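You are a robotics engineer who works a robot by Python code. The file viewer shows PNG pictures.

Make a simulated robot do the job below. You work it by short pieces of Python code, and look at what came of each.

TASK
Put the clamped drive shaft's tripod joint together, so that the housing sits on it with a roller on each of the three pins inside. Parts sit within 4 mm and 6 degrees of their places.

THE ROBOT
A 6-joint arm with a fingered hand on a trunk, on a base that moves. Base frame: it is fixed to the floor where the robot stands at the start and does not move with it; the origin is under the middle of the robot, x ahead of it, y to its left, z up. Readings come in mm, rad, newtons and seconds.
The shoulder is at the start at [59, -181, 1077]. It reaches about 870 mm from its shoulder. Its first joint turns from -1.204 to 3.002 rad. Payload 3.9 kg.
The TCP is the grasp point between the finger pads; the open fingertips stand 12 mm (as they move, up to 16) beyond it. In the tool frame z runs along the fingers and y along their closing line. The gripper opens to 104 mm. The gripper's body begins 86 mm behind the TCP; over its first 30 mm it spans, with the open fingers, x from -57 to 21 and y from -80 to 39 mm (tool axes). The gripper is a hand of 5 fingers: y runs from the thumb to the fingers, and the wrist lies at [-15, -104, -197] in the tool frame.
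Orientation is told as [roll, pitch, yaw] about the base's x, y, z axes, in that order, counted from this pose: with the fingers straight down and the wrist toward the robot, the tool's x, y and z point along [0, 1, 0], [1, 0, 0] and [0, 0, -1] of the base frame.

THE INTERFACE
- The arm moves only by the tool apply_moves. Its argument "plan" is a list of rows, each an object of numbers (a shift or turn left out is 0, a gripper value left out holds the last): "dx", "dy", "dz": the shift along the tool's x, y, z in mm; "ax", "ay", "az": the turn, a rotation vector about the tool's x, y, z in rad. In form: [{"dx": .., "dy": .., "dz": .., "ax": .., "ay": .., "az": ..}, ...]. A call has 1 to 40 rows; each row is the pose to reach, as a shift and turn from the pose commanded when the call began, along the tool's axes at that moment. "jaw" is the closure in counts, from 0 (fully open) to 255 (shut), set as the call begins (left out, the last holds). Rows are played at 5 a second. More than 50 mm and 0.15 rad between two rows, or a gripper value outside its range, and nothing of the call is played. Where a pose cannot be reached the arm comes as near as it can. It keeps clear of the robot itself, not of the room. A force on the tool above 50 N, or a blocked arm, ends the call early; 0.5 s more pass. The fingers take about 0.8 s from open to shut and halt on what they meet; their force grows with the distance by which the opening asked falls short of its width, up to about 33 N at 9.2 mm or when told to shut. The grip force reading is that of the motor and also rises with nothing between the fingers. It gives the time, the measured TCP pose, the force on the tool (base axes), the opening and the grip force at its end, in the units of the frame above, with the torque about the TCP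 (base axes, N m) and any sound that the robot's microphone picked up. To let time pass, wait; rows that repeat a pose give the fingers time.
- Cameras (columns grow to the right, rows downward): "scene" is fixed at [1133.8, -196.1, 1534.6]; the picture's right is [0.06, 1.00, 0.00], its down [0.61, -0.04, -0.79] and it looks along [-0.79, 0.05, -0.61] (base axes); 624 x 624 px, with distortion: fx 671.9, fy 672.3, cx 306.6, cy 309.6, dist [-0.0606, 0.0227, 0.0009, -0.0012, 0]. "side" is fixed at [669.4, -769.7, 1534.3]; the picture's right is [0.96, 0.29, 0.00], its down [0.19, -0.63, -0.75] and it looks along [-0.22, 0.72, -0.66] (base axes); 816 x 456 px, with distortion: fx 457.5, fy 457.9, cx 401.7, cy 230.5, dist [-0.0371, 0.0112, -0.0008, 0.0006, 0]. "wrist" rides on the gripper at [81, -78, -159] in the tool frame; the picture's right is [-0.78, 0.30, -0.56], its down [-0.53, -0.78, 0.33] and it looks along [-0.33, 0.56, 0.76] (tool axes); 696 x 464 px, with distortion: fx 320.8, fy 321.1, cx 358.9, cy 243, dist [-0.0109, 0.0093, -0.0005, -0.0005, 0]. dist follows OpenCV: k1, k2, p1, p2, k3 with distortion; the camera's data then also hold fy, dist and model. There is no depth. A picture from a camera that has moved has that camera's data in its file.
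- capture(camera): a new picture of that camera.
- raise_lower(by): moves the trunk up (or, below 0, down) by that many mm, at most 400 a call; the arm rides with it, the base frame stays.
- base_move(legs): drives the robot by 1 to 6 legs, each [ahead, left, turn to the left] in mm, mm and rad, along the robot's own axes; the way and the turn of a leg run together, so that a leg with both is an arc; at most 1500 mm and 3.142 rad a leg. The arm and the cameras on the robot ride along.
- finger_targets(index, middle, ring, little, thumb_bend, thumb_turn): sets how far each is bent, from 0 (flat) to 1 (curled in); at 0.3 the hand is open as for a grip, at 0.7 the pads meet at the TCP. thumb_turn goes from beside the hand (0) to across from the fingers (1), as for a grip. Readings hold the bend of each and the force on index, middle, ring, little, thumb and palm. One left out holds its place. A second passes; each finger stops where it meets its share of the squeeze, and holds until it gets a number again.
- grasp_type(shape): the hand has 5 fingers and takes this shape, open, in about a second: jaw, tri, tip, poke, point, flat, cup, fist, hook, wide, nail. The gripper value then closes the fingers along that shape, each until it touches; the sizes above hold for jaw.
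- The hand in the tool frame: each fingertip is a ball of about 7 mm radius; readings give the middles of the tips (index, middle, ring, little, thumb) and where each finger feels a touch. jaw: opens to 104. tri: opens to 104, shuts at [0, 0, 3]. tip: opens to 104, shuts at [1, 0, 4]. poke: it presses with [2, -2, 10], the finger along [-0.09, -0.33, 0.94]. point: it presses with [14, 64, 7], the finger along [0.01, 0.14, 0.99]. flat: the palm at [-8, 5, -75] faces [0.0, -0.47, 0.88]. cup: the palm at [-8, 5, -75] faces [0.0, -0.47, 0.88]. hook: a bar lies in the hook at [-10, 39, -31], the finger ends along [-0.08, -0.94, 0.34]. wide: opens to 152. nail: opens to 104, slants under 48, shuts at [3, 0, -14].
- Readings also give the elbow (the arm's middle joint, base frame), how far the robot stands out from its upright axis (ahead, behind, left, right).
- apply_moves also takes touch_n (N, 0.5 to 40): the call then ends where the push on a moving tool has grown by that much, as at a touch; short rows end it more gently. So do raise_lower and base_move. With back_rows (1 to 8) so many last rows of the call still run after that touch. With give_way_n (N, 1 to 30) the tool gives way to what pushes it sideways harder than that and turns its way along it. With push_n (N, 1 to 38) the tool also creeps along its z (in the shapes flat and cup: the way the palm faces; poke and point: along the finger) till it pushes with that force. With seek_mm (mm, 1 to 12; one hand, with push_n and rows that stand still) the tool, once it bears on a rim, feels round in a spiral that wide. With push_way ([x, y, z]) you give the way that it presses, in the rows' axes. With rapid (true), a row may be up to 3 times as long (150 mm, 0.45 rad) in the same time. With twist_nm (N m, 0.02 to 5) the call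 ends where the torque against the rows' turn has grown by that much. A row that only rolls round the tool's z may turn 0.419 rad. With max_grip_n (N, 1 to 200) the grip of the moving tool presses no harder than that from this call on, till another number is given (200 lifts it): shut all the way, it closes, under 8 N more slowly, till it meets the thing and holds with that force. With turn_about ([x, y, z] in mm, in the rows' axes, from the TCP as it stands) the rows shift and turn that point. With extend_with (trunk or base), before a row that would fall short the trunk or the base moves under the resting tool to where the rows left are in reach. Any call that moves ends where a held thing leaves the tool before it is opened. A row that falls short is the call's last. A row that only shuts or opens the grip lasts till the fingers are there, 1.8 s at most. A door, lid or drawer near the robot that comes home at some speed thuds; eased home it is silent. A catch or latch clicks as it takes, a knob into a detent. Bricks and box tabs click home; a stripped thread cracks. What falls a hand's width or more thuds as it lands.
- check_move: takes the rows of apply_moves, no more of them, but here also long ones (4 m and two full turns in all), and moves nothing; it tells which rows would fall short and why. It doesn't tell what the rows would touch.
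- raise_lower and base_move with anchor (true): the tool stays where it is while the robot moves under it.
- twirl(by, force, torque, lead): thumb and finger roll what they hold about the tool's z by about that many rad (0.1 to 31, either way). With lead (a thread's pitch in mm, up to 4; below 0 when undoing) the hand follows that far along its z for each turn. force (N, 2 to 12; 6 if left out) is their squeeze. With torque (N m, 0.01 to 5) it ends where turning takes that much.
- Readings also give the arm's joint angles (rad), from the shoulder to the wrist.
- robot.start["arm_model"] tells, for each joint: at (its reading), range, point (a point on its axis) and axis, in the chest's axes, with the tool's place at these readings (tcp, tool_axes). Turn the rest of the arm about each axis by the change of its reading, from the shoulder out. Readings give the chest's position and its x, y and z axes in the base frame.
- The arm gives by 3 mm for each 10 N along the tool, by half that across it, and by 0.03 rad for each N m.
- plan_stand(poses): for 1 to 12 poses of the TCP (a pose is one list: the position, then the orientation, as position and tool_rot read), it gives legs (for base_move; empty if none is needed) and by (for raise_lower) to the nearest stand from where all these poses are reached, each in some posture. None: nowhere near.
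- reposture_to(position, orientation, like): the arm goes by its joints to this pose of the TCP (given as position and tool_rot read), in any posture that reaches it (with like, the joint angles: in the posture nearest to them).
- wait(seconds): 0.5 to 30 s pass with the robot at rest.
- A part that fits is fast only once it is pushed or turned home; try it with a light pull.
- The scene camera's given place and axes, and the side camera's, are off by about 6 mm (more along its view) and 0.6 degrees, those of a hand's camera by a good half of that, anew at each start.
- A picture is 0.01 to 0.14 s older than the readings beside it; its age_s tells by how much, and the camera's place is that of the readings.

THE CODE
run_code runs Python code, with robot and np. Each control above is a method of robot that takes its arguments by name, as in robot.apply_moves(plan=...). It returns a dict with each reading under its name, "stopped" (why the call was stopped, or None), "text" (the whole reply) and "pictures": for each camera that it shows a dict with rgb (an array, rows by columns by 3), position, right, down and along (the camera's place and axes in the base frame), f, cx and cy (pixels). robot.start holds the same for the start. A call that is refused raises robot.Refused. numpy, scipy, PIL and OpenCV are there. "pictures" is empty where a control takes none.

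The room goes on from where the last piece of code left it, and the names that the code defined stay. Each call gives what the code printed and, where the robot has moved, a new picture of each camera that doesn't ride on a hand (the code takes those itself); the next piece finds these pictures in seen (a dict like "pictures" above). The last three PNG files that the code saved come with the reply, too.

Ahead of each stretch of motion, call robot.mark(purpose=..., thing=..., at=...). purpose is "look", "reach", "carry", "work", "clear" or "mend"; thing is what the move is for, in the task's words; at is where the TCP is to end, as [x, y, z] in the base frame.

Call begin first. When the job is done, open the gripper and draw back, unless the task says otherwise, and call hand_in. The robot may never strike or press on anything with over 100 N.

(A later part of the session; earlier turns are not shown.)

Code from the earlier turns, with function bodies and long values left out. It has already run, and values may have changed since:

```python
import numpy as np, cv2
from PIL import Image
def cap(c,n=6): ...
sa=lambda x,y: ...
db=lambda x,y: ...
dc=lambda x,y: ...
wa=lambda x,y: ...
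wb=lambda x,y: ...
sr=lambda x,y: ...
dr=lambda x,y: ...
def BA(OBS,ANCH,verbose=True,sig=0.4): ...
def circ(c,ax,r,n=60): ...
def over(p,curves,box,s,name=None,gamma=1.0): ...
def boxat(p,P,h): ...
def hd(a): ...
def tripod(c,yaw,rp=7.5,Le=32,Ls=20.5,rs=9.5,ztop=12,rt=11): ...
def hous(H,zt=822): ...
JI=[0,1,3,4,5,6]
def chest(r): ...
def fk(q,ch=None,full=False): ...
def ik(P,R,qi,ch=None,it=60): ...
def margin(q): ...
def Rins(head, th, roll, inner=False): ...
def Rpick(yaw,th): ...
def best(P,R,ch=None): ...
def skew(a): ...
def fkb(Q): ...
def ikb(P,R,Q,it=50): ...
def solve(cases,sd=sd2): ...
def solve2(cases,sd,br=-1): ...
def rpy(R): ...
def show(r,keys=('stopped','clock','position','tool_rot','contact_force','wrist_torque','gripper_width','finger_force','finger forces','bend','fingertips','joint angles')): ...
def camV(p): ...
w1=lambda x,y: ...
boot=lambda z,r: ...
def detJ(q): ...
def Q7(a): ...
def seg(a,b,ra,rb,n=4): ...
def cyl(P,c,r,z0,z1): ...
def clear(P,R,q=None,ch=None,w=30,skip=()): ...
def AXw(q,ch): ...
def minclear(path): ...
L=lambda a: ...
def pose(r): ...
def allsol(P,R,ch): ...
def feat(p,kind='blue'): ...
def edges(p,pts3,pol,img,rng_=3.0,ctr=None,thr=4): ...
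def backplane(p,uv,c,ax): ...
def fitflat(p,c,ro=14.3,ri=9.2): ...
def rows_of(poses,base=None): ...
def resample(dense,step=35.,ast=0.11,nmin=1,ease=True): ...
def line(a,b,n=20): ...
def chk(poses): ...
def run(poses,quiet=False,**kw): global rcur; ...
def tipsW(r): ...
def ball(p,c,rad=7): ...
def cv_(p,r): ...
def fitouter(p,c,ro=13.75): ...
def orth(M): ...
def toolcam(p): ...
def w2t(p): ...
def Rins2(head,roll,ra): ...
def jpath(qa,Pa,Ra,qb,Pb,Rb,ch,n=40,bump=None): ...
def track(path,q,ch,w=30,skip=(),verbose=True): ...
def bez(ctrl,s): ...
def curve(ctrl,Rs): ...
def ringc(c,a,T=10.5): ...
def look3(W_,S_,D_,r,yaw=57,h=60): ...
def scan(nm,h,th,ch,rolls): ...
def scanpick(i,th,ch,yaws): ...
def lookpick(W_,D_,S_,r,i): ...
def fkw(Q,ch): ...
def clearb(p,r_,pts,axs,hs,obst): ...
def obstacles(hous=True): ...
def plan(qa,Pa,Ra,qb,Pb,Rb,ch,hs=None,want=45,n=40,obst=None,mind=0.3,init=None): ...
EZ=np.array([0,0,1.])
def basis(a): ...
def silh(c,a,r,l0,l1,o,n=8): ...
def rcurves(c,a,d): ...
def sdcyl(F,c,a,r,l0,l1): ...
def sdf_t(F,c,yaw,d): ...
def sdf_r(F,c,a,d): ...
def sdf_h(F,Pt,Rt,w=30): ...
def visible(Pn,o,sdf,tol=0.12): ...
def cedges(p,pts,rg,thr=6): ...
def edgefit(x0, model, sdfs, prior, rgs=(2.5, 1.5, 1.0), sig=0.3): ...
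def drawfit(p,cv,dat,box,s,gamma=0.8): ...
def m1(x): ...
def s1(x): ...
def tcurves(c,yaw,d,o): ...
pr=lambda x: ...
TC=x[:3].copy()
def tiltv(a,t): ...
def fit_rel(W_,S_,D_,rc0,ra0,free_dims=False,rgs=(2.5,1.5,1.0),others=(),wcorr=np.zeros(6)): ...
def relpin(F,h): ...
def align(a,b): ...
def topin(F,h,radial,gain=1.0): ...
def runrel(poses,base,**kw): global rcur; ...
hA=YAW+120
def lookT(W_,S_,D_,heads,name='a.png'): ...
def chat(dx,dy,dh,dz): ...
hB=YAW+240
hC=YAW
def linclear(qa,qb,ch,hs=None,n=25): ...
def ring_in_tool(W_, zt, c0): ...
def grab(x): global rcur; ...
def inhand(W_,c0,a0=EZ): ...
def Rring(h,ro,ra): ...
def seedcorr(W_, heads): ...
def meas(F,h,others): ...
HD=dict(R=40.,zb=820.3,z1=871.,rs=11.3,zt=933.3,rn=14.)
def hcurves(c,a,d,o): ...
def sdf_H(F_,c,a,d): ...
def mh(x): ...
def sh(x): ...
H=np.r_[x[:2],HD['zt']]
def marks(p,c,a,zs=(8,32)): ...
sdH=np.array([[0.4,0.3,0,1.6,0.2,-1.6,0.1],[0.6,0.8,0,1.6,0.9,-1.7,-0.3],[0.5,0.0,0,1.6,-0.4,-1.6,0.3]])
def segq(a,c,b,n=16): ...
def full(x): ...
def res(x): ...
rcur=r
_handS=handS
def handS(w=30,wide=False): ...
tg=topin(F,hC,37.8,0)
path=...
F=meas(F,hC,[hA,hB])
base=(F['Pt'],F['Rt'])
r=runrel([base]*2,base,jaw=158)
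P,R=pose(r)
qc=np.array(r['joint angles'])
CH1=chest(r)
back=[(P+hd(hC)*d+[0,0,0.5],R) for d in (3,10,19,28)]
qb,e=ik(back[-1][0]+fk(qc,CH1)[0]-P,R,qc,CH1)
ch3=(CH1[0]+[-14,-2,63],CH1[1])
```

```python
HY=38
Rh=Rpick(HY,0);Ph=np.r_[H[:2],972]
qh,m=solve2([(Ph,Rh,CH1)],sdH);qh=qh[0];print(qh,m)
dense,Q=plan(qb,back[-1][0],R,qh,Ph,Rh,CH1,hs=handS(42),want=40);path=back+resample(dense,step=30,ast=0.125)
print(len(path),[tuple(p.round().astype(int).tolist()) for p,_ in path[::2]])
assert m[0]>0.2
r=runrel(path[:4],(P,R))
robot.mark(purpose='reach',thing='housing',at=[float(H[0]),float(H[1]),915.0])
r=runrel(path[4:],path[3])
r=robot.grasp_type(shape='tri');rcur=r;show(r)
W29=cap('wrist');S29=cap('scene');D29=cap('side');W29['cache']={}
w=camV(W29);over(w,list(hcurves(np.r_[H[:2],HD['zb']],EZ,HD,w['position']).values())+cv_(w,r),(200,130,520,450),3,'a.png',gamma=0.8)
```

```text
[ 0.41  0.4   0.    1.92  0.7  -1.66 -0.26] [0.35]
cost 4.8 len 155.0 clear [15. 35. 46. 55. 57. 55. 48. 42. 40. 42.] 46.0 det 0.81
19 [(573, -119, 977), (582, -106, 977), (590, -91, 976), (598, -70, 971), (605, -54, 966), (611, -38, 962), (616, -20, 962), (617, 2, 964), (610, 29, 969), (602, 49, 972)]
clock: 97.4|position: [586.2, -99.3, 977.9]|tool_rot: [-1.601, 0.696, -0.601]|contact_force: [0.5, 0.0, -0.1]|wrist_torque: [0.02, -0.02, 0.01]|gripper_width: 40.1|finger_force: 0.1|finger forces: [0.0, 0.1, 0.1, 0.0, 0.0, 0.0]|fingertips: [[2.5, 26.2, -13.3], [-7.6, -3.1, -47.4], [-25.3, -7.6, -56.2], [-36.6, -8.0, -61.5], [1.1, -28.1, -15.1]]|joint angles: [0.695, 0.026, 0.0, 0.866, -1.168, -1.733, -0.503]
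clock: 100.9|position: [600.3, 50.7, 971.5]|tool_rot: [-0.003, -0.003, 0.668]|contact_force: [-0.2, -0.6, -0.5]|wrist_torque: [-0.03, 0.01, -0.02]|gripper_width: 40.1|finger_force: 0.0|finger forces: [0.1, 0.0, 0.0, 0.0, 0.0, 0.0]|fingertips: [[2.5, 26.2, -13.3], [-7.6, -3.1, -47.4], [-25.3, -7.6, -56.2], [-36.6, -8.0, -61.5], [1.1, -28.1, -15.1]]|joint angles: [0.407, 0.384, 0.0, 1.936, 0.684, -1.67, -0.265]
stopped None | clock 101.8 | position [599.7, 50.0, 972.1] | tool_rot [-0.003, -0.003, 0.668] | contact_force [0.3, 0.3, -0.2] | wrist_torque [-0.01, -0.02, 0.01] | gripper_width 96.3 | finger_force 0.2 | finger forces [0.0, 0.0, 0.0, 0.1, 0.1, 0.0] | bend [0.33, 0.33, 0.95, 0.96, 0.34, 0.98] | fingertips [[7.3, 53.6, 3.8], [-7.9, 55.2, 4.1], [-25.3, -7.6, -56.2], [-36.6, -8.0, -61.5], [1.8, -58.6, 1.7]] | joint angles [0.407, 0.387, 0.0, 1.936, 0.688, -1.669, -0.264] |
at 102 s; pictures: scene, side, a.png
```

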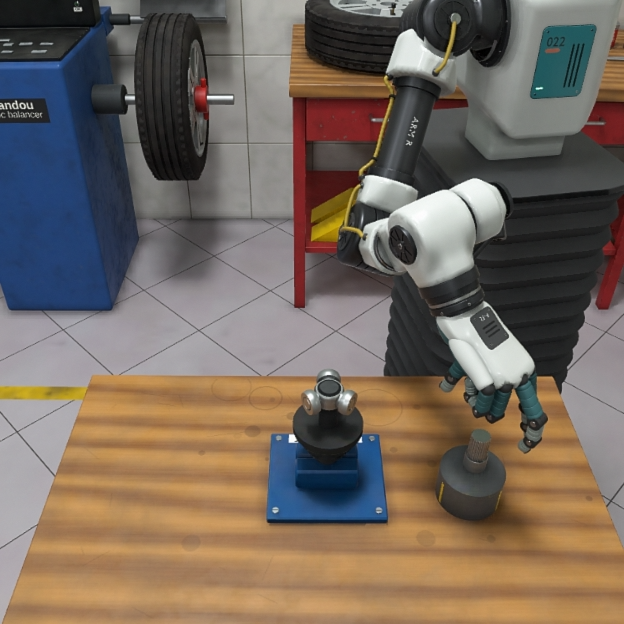

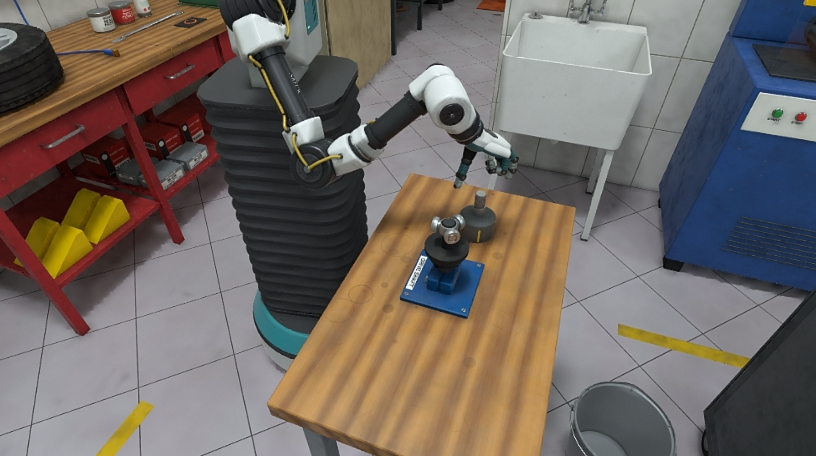

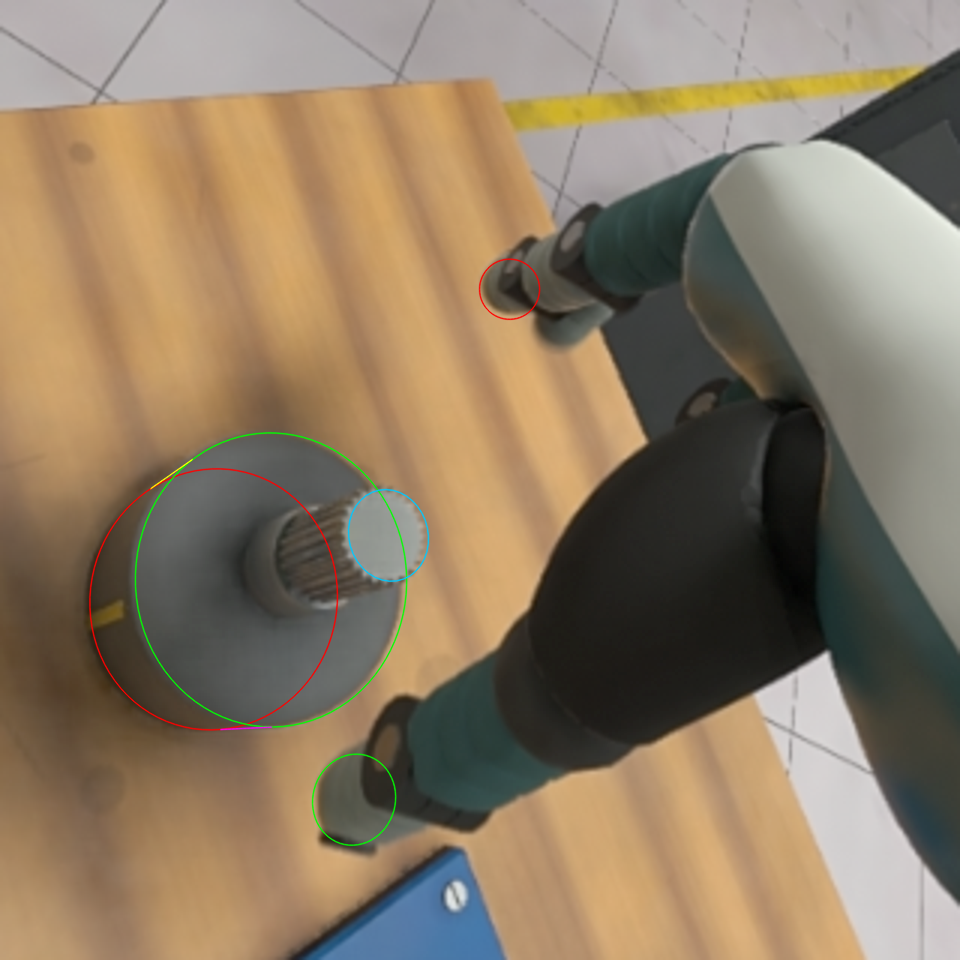

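```python
def fit_house_w(W_,c0,a0=EZ,tilt=0.001):
    tc=toolcam(W_);W_.setdefault('cache',{});tc['cache']=W_['cache']
    def model(x): return [(tc,hcurves(x[:3],tiltv(a0,x[3:]),HD,tc['position']))]
    sd_=lambda x:[lambda F_:np.minimum(sdf_H(F_,x[:3],tiltv(a0,x[3:]),HD),sdf_tri(F_))]
    x0=np.r_[c0,0,0];x,sd,data=edgefit(x0,model,sd_,lambda x:(x-x0)/np.array([3,3,1.2,tilt,tilt]),(4,2,1.2))
    Image.fromarray(drawfit(*model(x)[0],data[0],(220,170,460,440),4,0.7)).save('a.png');return x[:3],tiltv(a0,x[3:])
def triS():
    t=np.array(rcur['fingertips']);s=[]
    for i,mx in ((0,10),(1,-12)):
        a=t[i];s+=seg(a,a+[1,11,-14],7.5,8.5,4)+seg(a+[1,11,-14],[mx*0.7,a[1]*0.55+32,-36],8.5,10,5)+seg([mx*0.7,a[1]*0.55+32,-36],[mx,22,-76],10,11,6)
    a=t[4];s+=seg(a,a+[0,-11,-20],9,10,5)+seg(a+[0,-11,-20],[0,a[1]*0.5-30,-55],11,13,6)+seg([0,a[1]*0.5-30,-55],[0,-45,-90],16,22,6)
    return np.vstack([s,_handS(30)[23+12:-2]])
def sdf_tri(Ft):
    hs=triS();return (np.linalg.norm(Ft[:,None]-hs[None,:,:3],axis=2)-hs[:,3]-1.0).min(1)
Pt,Rt=w2t(W29);cH=np.r_[H[:2],HD['zb']]
ct,at=fit_house_w(W29,Rt.T@(cH-Pt),Rt.T@EZ);print(Pt+Rt@ct,cH)
cw=Pt+Rt@ct;Pg=np.r_[cw[:2],913+cw[2]-cH[2]]-Rh@[0.3,1.3,0]
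path=resample(line((Pt,Rt),(Pg,Rh)),step=16)
r=runrel(path+[path[-1]],(Pt,Rt),jaw=135,max_grip_n=200)
W30=cap('wrist');Pt,Rt=w2t(W30);ct,at=fit_house_w(W30,Rt.T@(cH-Pt),Rt.T@EZ);print(ct,at,'stub at tips',ct+at*(ct[2]-3)/-at[2])
```

```text
[600.72  49.49 822.38] [601.87  49.   822.92]
clock: 103.6|position: [599.7, 50.0, 913.0]|tool_rot: [0.003, -0.001, 0.657]|contact_force: [-0.5, 0.3, -0.4]|wrist_torque: [0.01, 0.0, -0.01]|gripper_width: 48.9|finger_force: 0.1|finger forces: [0.0, 0.1, 0.0, 0.0, 0.0, 0.0]|fingertips: [[9.3, 32.0, 3.7], [-8.9, 31.4, 3.2], [-25.6, -6.9, -54.9], [-36.3, -9.2, -61.0], [-0.5, -32.4, 3.1]]|joint angles: [0.321, 0.351, 0.0, 1.852, 0.639, -1.531, -0.339]
[ 0.51  0.79 90.42] [ 0.  0. -1.] stub at tips [0.56 0.88 3.  ]
at 104 s; pictures: scene, side, a.png
```

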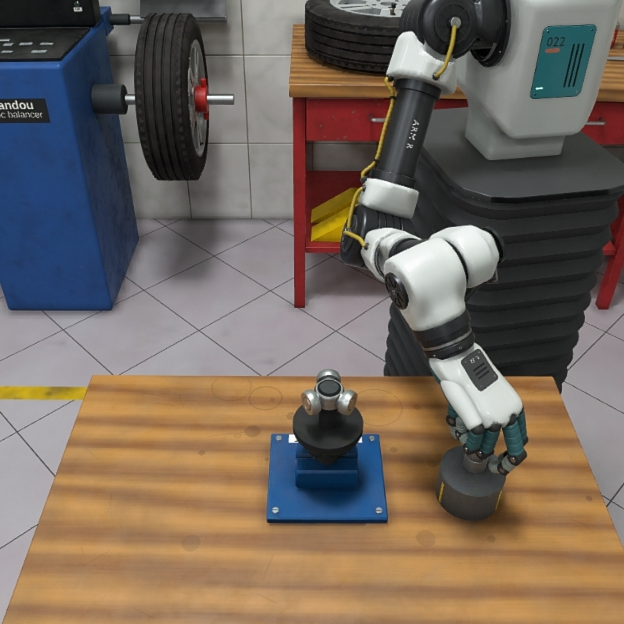

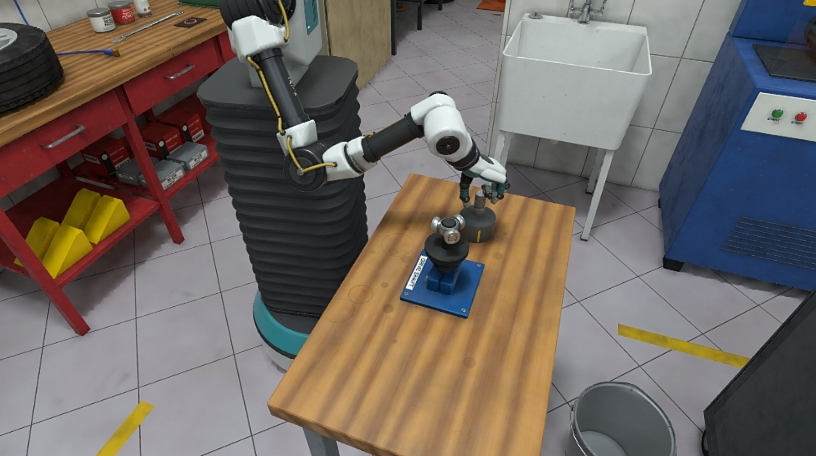

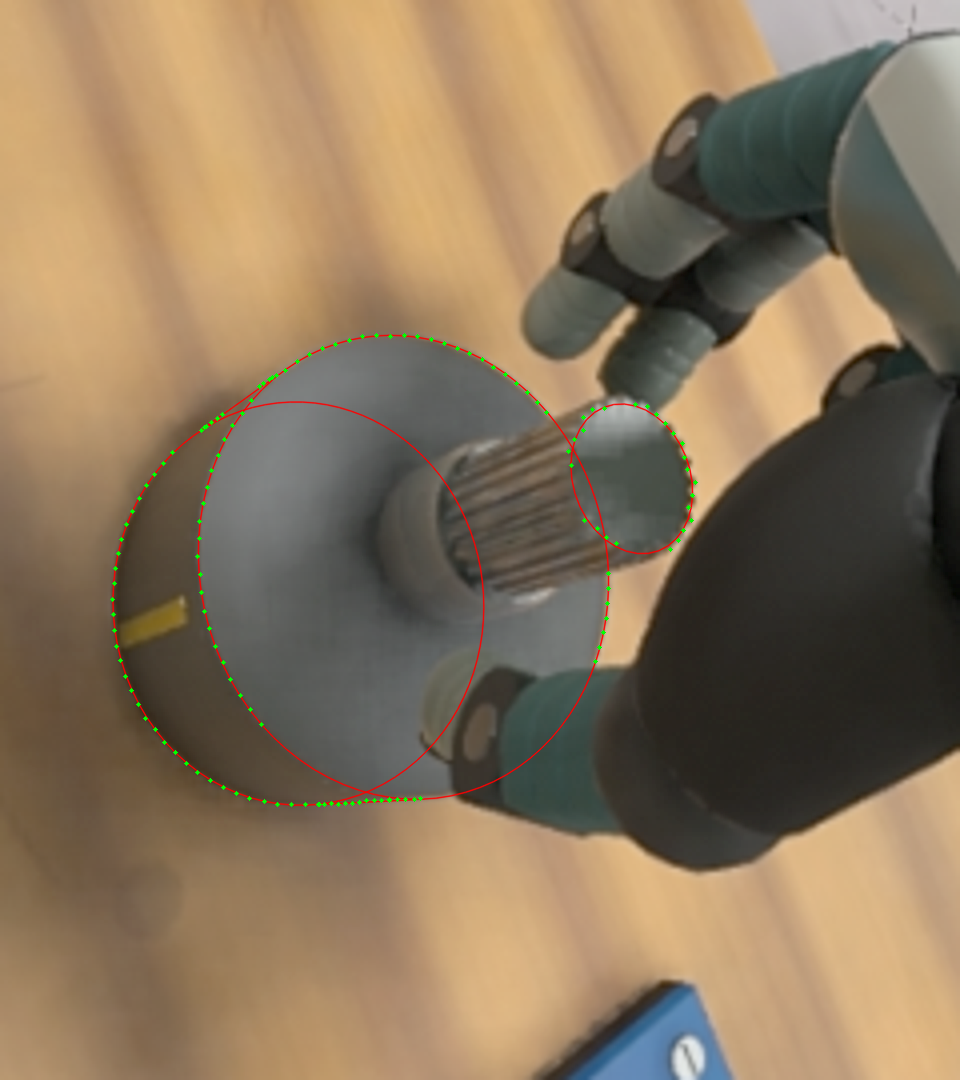

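```python
r=robot.apply_moves(plan=[{'dz':-1}]*5,jaw=255,max_grip_n=28);rcur=r;print(r['text'])
W31=cap('wrist');Pt,Rt=w2t(W31);ct,at=fit_house_w(W31,ct,at,0.03);print(ct,at)
```

```text
clock: 105.1
position: [599.3, 49.6, 914.9]
tool_rot: [0.003, -0.001, 0.657]
contact_force: [-0.1, 0.6, 0.8]
mean force: [0.09, -0.02, -0.04]
wrist_torque: [-0.01, 0.01, -0.01]
gripper_width: 17.7
finger_force: 14.3
shape: tri
bend: [0.63, 0.63, 0.95, 0.96, 0.63, 1.0]
finger forces: [1.1, 1.4, 0.0, 0.1, 1.7, 0.1]
fingertips: [[9.2, 14.7, 3.3], [-9.1, 15.6, 4.1], [-25.6, -6.9, -54.9], [-35.7, -8.9, -61.4], [0.6, -17.8, 3.0]]
touch: [[5.0, 10.3, 3.9], [-6.4, 11.2, 3.8], -, -, [-0.3, -11.9, 4.0]]
joint angles: [0.323, 0.353, 0.0, 1.855, 0.639, -1.534, -0.337]
elbow: [238.1, -24.7, 985.4]
joints allow a turn about the tool's z of: [2.269, -1.047]
trunk travel left (down, up): [-376.0, 81.0]
robot x, y, heading: [60.1, 250.9, 0.144]
stands out: [562.0, 317.0, 284.0, 383.0]
chest position: [37.9, 240.8, 1271.9]
chest axes: [[0.9898, 0.1409, -0.0195], [-0.1409, 0.99, 0.0027], [0.0197, 0.0001, 0.9998]]
[ 0.31  0.36 91.89] [ 0.    0.01 -1.  ]
at 105 s; pictures: scene, side, a.png
```

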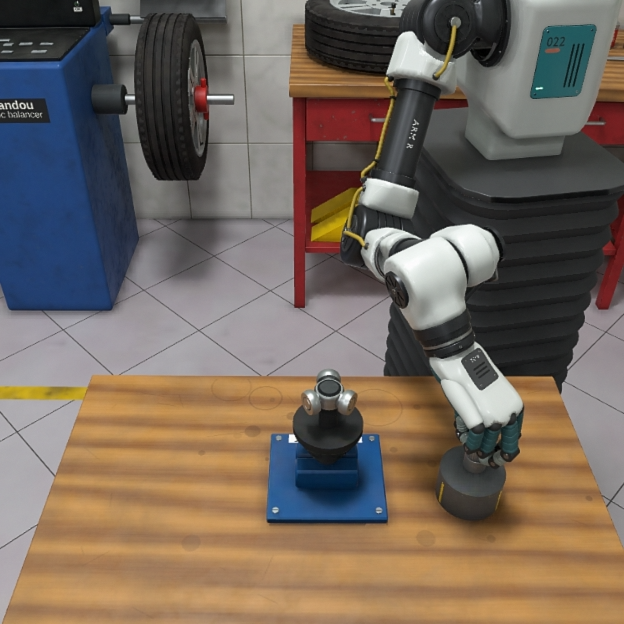

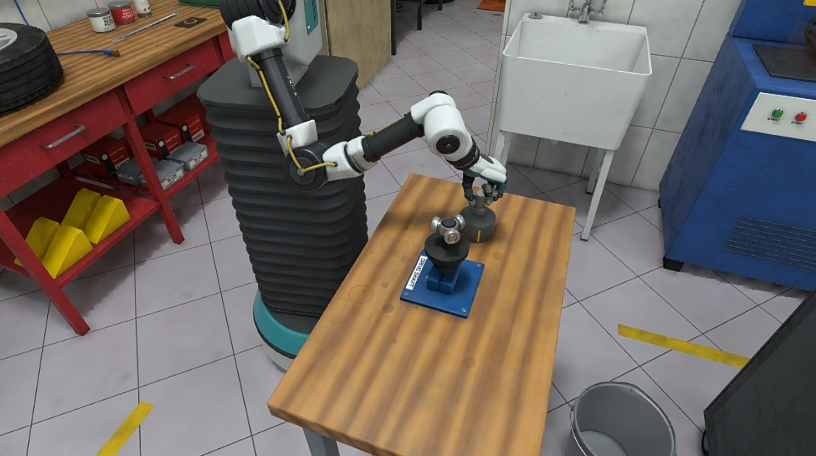

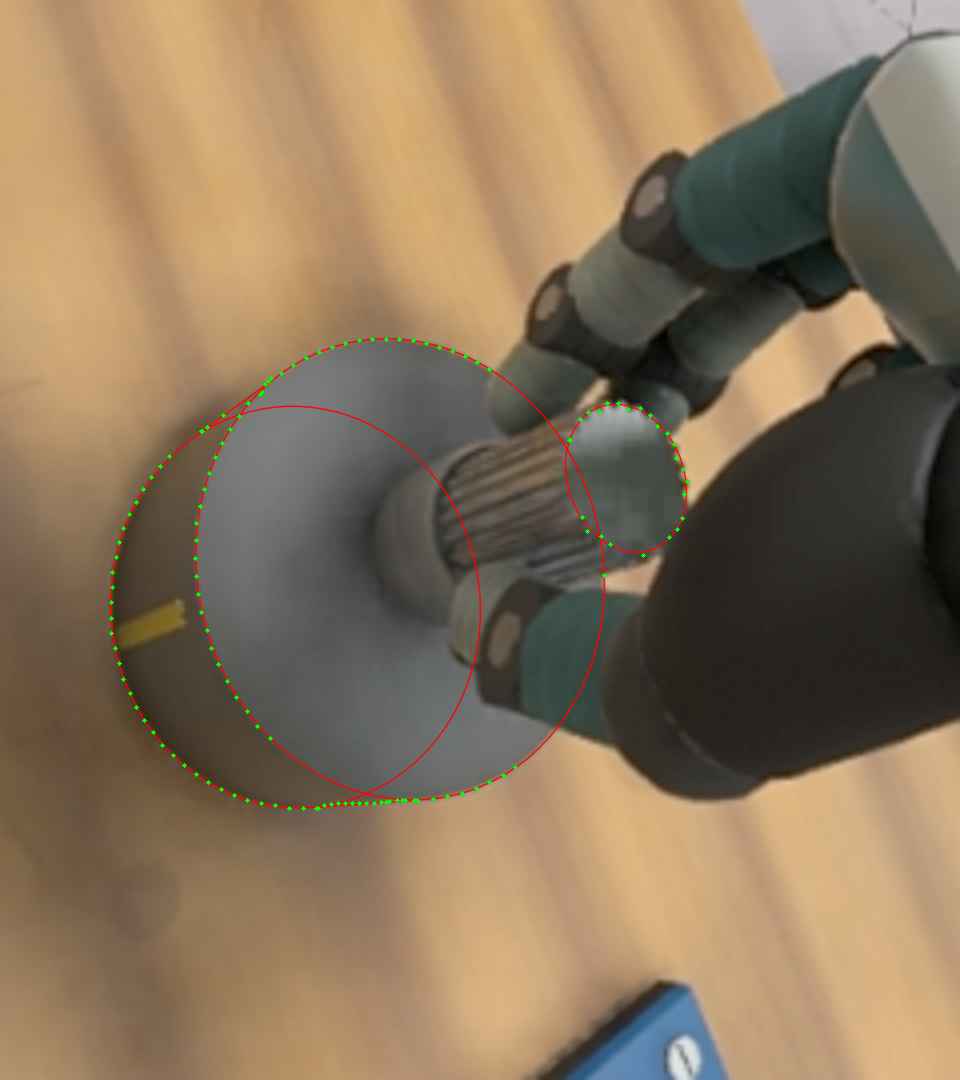

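```python
r=robot.wait(seconds=0.6);rcur=r;show(r,('position','mean force','gripper_width','finger_force','finger forces','fingertips','touch'))
f0=np.array(r.get('mean force',r['contact_force']))
assert r['finger forces'][4]>12
robot.mark(purpose='carry',thing='housing onto the tripod',at=[float(TC[0]),float(TC[1]),1040.0])
r=robot.apply_moves(plan=[{'dz':-z} for z in (2,5,9,13,15,15,15)]);rcur=r;show(r,('stopped','position','mean force','wrist_torque','gripper_width','finger_force','finger forces','fingertips','touch'))
W32=cap('wrist');Pt,Rt=w2t(W32);ct,at=fit_house_w(W32,ct,at,0.05);print(ct,at,Pt+Rt@ct)
```

```text
position [599.2, 49.0, 915.0] | mean force [-1.32, 0.28, -0.16] | gripper_width 16.6 | finger_force 27.9 | finger forces [10.9, 10.6, 0.0, 0.1, 24.2, 0.0] | fingertips [[9.2, 14.1, 3.1], [-9.7, 14.4, 2.8], [-24.5, -6.9, -60.3], [-35.8, -6.7, -66.2], [-0.3, -14.7, 1.1]] | touch [[6.4, 10.8, 2.7], [-7.1, 11.6, 4.0], None, None, [0.2, -11.2, 1.1]] | 
stopped None | position [601.4, 49.8, 929.9] | mean force [0.12, -0.08, -14.89] | wrist_torque [0.0, 0.03, -0.02] | gripper_width 15.1 | finger_force 28.0 | finger forces [16.3, 18.2, 0.0, 0.0, 22.8, 0.0] | fingertips [[7.7, 15.2, 4.3], [-8.5, 14.7, 3.9], [-24.6, -3.9, -65.1], [-37.2, -6.0, -70.8], [0.6, -14.9, 2.4]] | touch [[4.1, 10.8, 3.8], [-6.9, 11.6, 4.2], None, None, [-0.4, -9.9, 1.9]] | 
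[ 1.17 -0.51 93.81] [-0.02  0.03 -1.  ] [598.43  51.6  835.13]
at 108 s; pictures: scene, side, a.png
```

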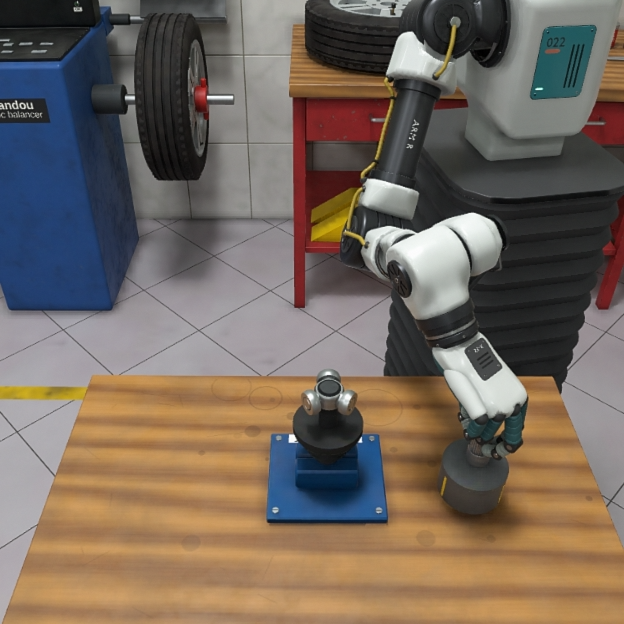

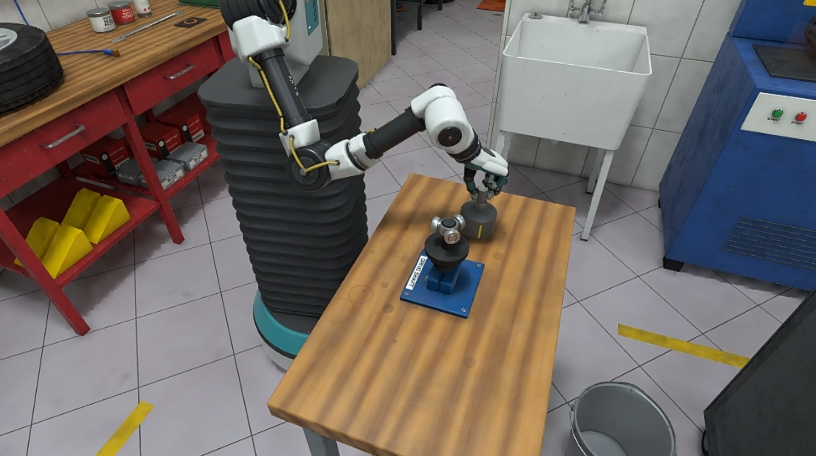

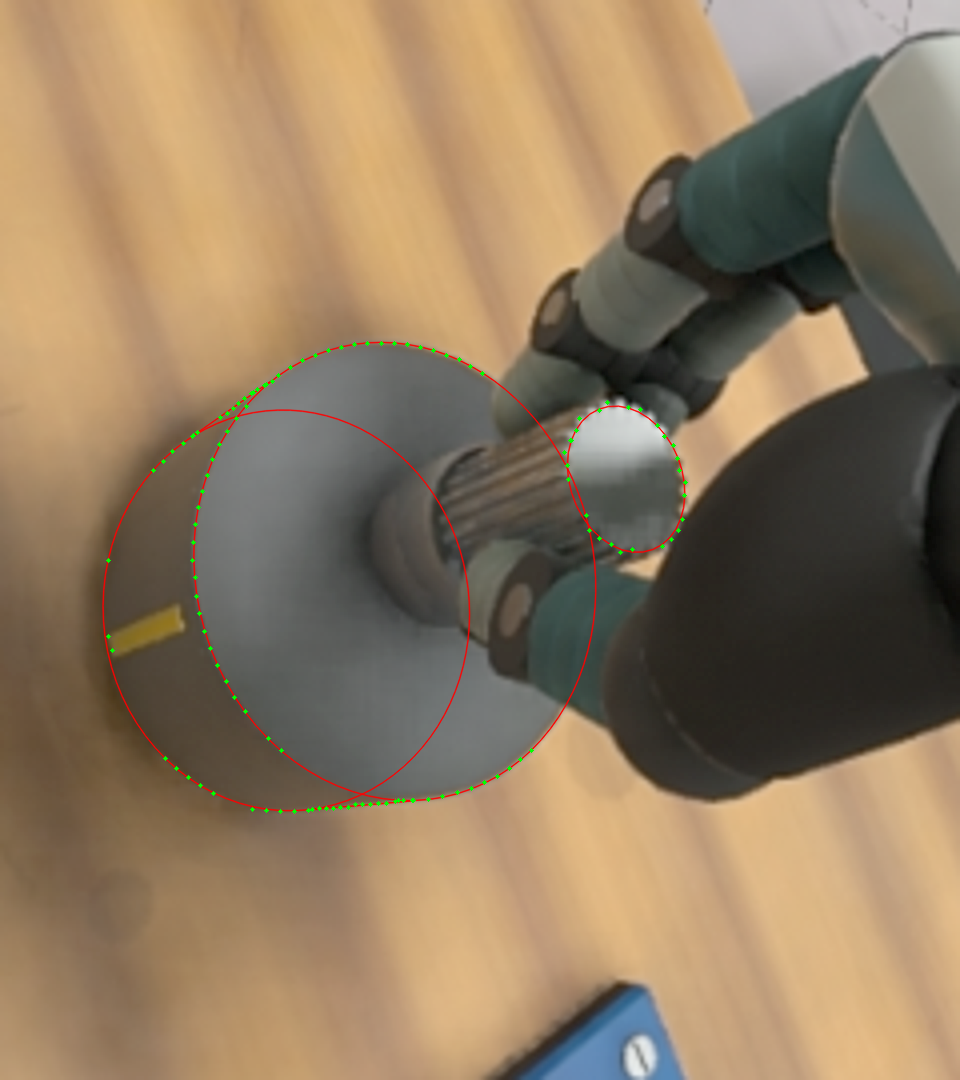

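```python
r=robot.wait(seconds=2);rcur=r;show(r,('stopped','position','mean force','gripper_width','finger_force','finger forces','fingertips','touch'))
W33=cap('wrist');ct2,at2=fit_house_w(W33,ct,at,0.05);print(ct2-ct,at2-at)
g0=cv2.cvtColor(W32['rgb'],cv2.COLOR_RGB2GRAY).astype(np.float32);g1=cv2.cvtColor(W33['rgb'],cv2.COLOR_RGB2GRAY).astype(np.float32)
for nm,(x0,y0,x1,y1) in {'top':(358,266,394,312),'mark':(244,316,272,340),'neck':(310,280,334,325)}.items():
    M=np.eye(2,3,dtype=np.float32);_,M=cv2.findTransformECC(g0[y0:y1,x0:x1],g1[y0:y1,x0:x1],M,cv2.MOTION_TRANSLATION);print(nm,M[:,2])
```

```text
stopped None | position [601.7, 49.9, 930.1] | mean force [-0.09, 0.18, -15.31] | gripper_width 15.0 | finger_force 28.0 | finger forces [15.8, 18.4, 0.1, 0.0, 22.7, 0.1] | fingertips [[7.7, 14.0, 4.2], [-8.7, 15.9, 4.4], [-24.6, -3.9, -65.1], [-37.2, -6.0, -70.8], [-0.4, -15.2, 2.1]] | touch [[5.0, 11.1, 3.9], [-6.8, 12.3, 3.5], None, None, [-1.0, -10.3, 2.9]] | 
[-0.77  0.12  0.32] [ 0.01  0.   -0.  ]
top [0.25 0.37]
mark [0.75 2.3 ]
neck [0.32 0.5 ]
at 110 s; pictures: scene, side, a.png
```

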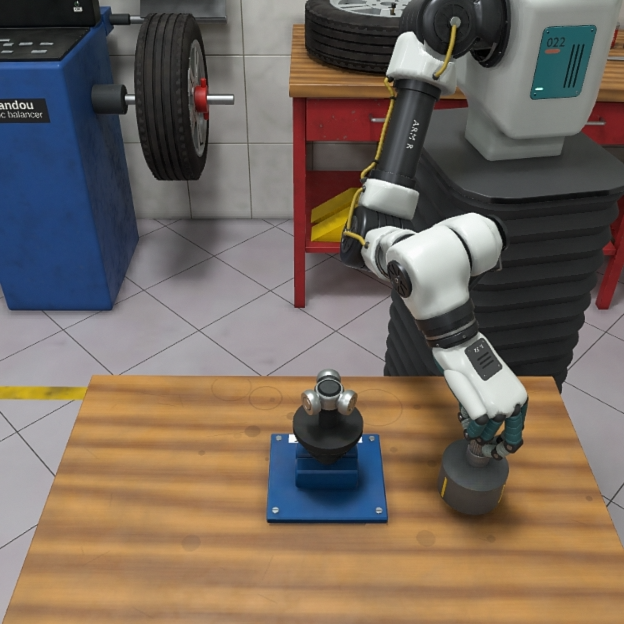

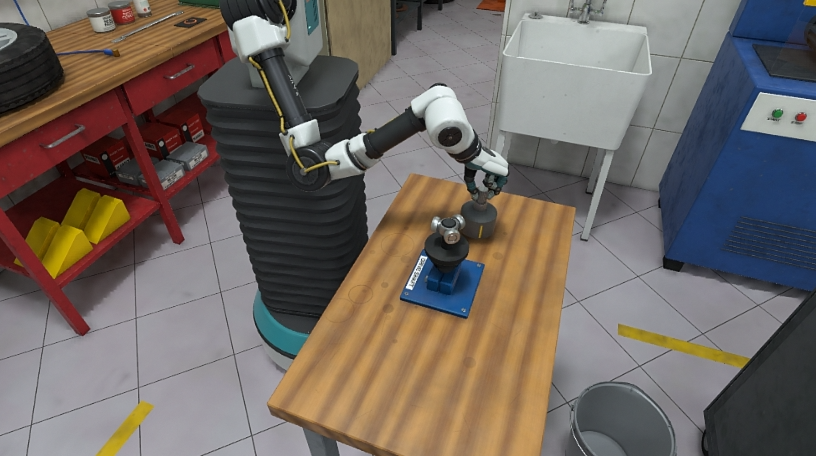

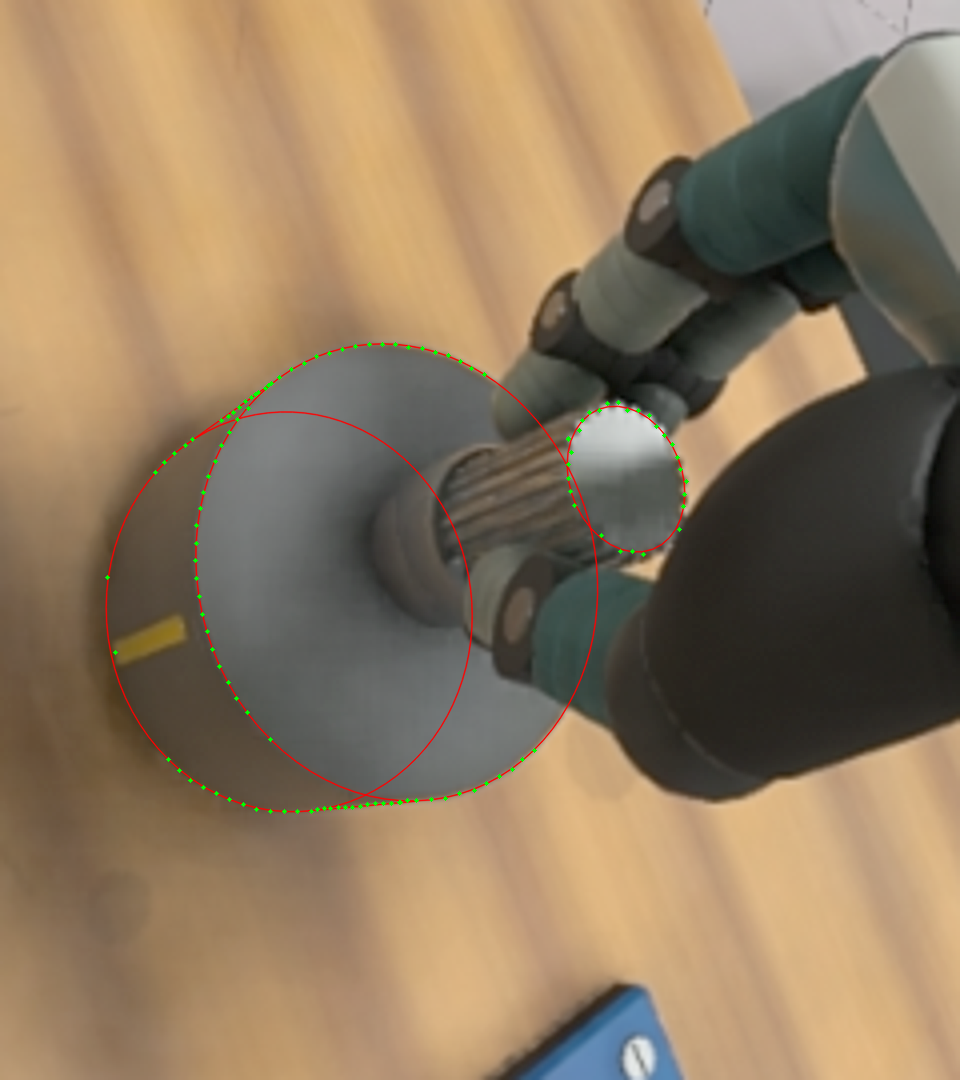

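```python
def drift(Wa,Wb):
    g0=cv2.cvtColor(Wa['rgb'],cv2.COLOR_RGB2GRAY).astype(np.float32);g1=cv2.cvtColor(Wb['rgb'],cv2.COLOR_RGB2GRAY).astype(np.float32)
    for nm,(x0,y0,x1,y1) in {'top':(358,266,394,312),'mark':(244,316,272,342),'neck':(310,280,334,325),'thumb':(336,305,360,340),'index':(343,235,370,278)}.items():
        try:
            M=np.eye(2,3,dtype=np.float32);_,M=cv2.findTransformECC(g0[y0:y1,x0:x1],g1[y0:y1,x0:x1],M,cv2.MOTION_TRANSLATION);print(nm,M[:,2],end=' ')
        except Exception as e_: print(nm,'?',end=' ')
    print()
drift(W32,W33)
r=robot.wait(seconds=2);rcur=r;show(r,('stopped','mean force','gripper_width','finger_force','finger forces','fingertips','touch'))
W34=cap('wrist');drift(W33,W34)
```

```text
top [0.25 0.37] mark [0.76 2.27] neck [0.32 0.5 ] thumb [0.92 0.95] index [0.11 0.44] 
stopped None | mean force [-0.07, 0.05, -15.0] | gripper_width 15.1 | finger_force 28.1 | finger forces [10.5, 12.9, 0.0, 0.0, 21.0, 0.0] | fingertips [[9.8, 13.4, 4.1], [-11.6, 14.4, 3.3], [-24.6, -3.9, -65.1], [-37.2, -6.0, -70.8], [-0.4, -15.2, 2.1]] | touch [[5.4, 10.2, 2.6], [-9.3, 10.7, 3.2], None, None, [-0.5, -10.0, 2.8]] | 
top [0.04 0.11] mark [1.74 0.76] neck [0.67 0.57] thumb [0.23 0.01] index [-1.74 -0.  ]
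at 112 s; pictures: scene, side
```

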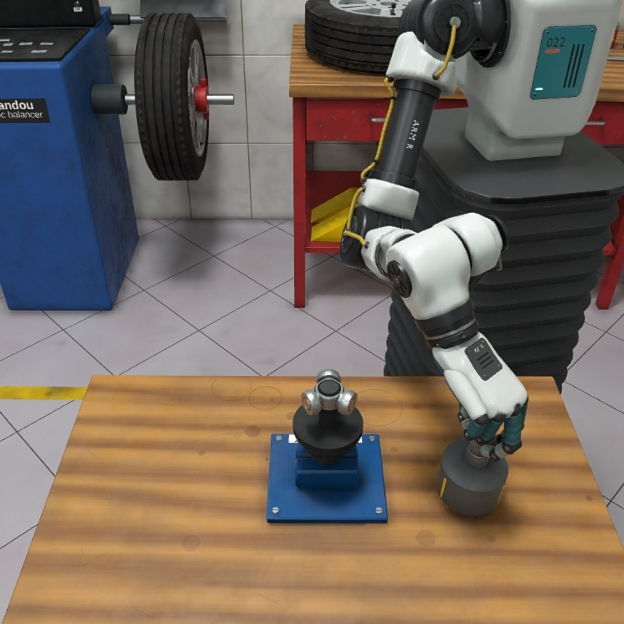

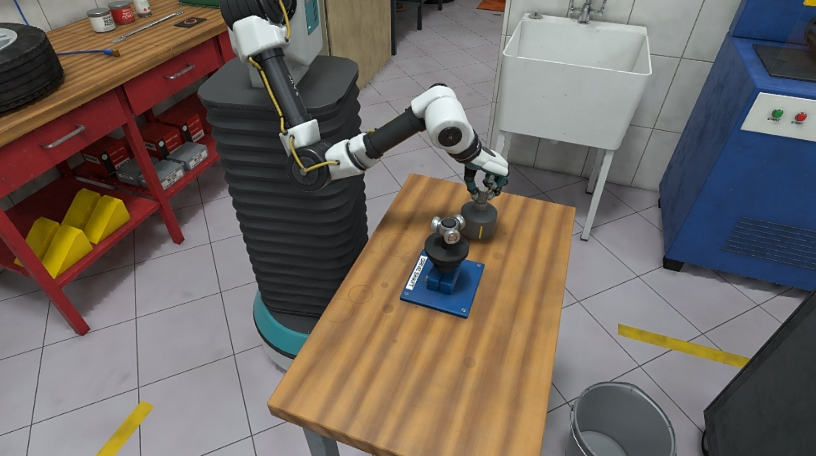

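```python
Wp=W34
for i in range(3):
    r=robot.wait(seconds=1.0);rcur=r;show(r,('stopped','mean force','gripper_width','finger forces','fingertips'))
    Wn=cap('wrist',3);drift(Wp,Wn);Wp=Wn
    if r['fingertips'][0][0]-r['fingertips'][1][0]>24: break
ct,at=fit_house_w(Wn,ct,at,0.05);print(ct,at)
```

```text
stopped None | mean force [-0.27, -0.14, -15.17] | gripper_width 15.1 | finger forces [10.4, 12.7, 0.0, 0.1, 21.0, 0.0] | fingertips [[9.8, 13.4, 4.1], [-11.6, 14.4, 3.3], [-24.6, -3.9, -65.1], [-37.2, -6.0, -70.8], [-0.4, -15.2, 2.1]] | 
top [0.02 0.05] mark [-0.24 -0.13] neck [-0.04 -0.04] thumb [ 0.03 -0.02] index [ 0.   -0.03] 
stopped None | mean force [-0.1, 0.12, -14.99] | gripper_width 15.1 | finger forces [10.5, 12.7, 0.0, 0.1, 21.0, 0.1] | fingertips [[9.8, 13.4, 4.1], [-11.6, 14.4, 3.3], [-24.6, -3.9, -65.1], [-37.2, -6.0, -70.8], [-0.4, -15.2, 2.1]] | 
top [-0.01 -0.01] mark [ 0.05 -0.  ] neck [-0.02  0.  ] thumb [0.02 0.03] index [-0.02  0.01] 
stopped None | mean force [0.19, 0.11, -15.29] | gripper_width 15.2 | finger forces [11.2, 12.5, 0.0, 0.1, 21.7, 0.0] | fingertips [[9.3, 12.7, 3.0], [-11.6, 14.4, 3.3], [-24.6, -3.9, -65.1], [-37.2, -6.0, -70.8], [-0.4, -15.2, 2.1]] | 
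top [-0.15  0.12] mark [-0.42  0.66] neck [-0.07  0.01] thumb [-0.06  0.19] index [-0.65 -0.02] 
[-0.95 -0.88 94.31] [-0.    0.03 -1.  ]
at 115 s; pictures: scene, side, a.png
```

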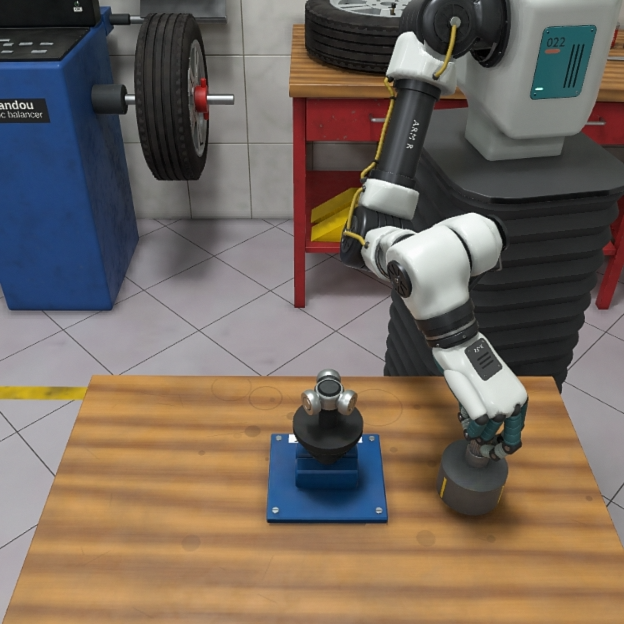

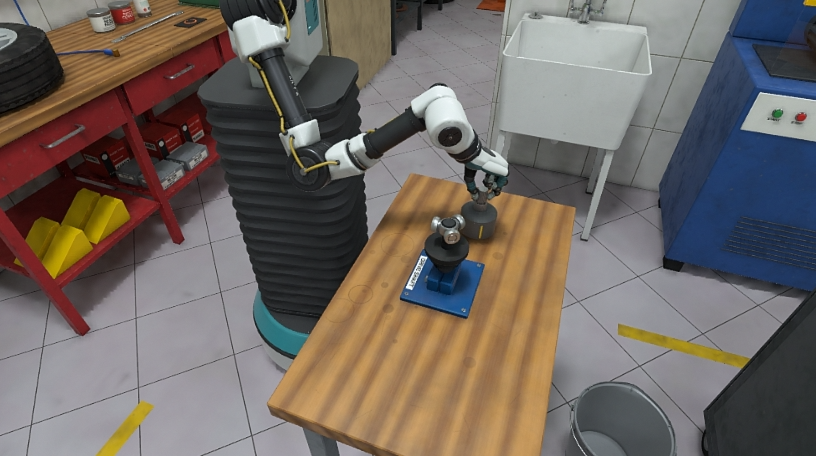

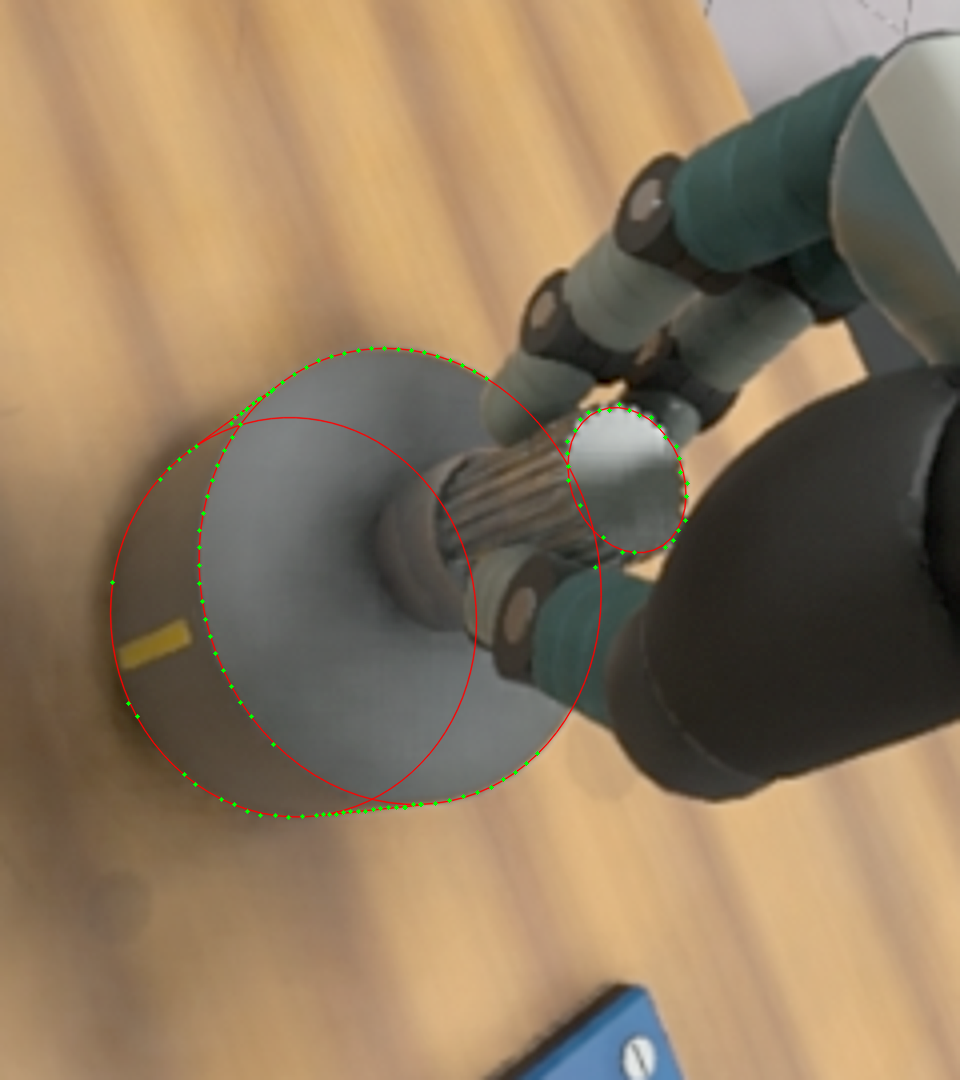

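```python
S0=cap('scene',6);D0=cap('side',6);W0=cap('wrist',6)
Image.fromarray(S0['rgb']).resize((1248,1248),Image.LANCZOS).save('s.png')
Image.fromarray(D0['rgb']).resize((1632,912),Image.LANCZOS).save('d.png')
Image.fromarray(W0['rgb']).resize((1392,928),Image.LANCZOS).save('w.png')
print(ct,at)
```

```text
[-0.95 -0.88 94.31] [-0.    0.03 -1.  ]
at 115 s; pictures: s.png, d.png, w.png
```

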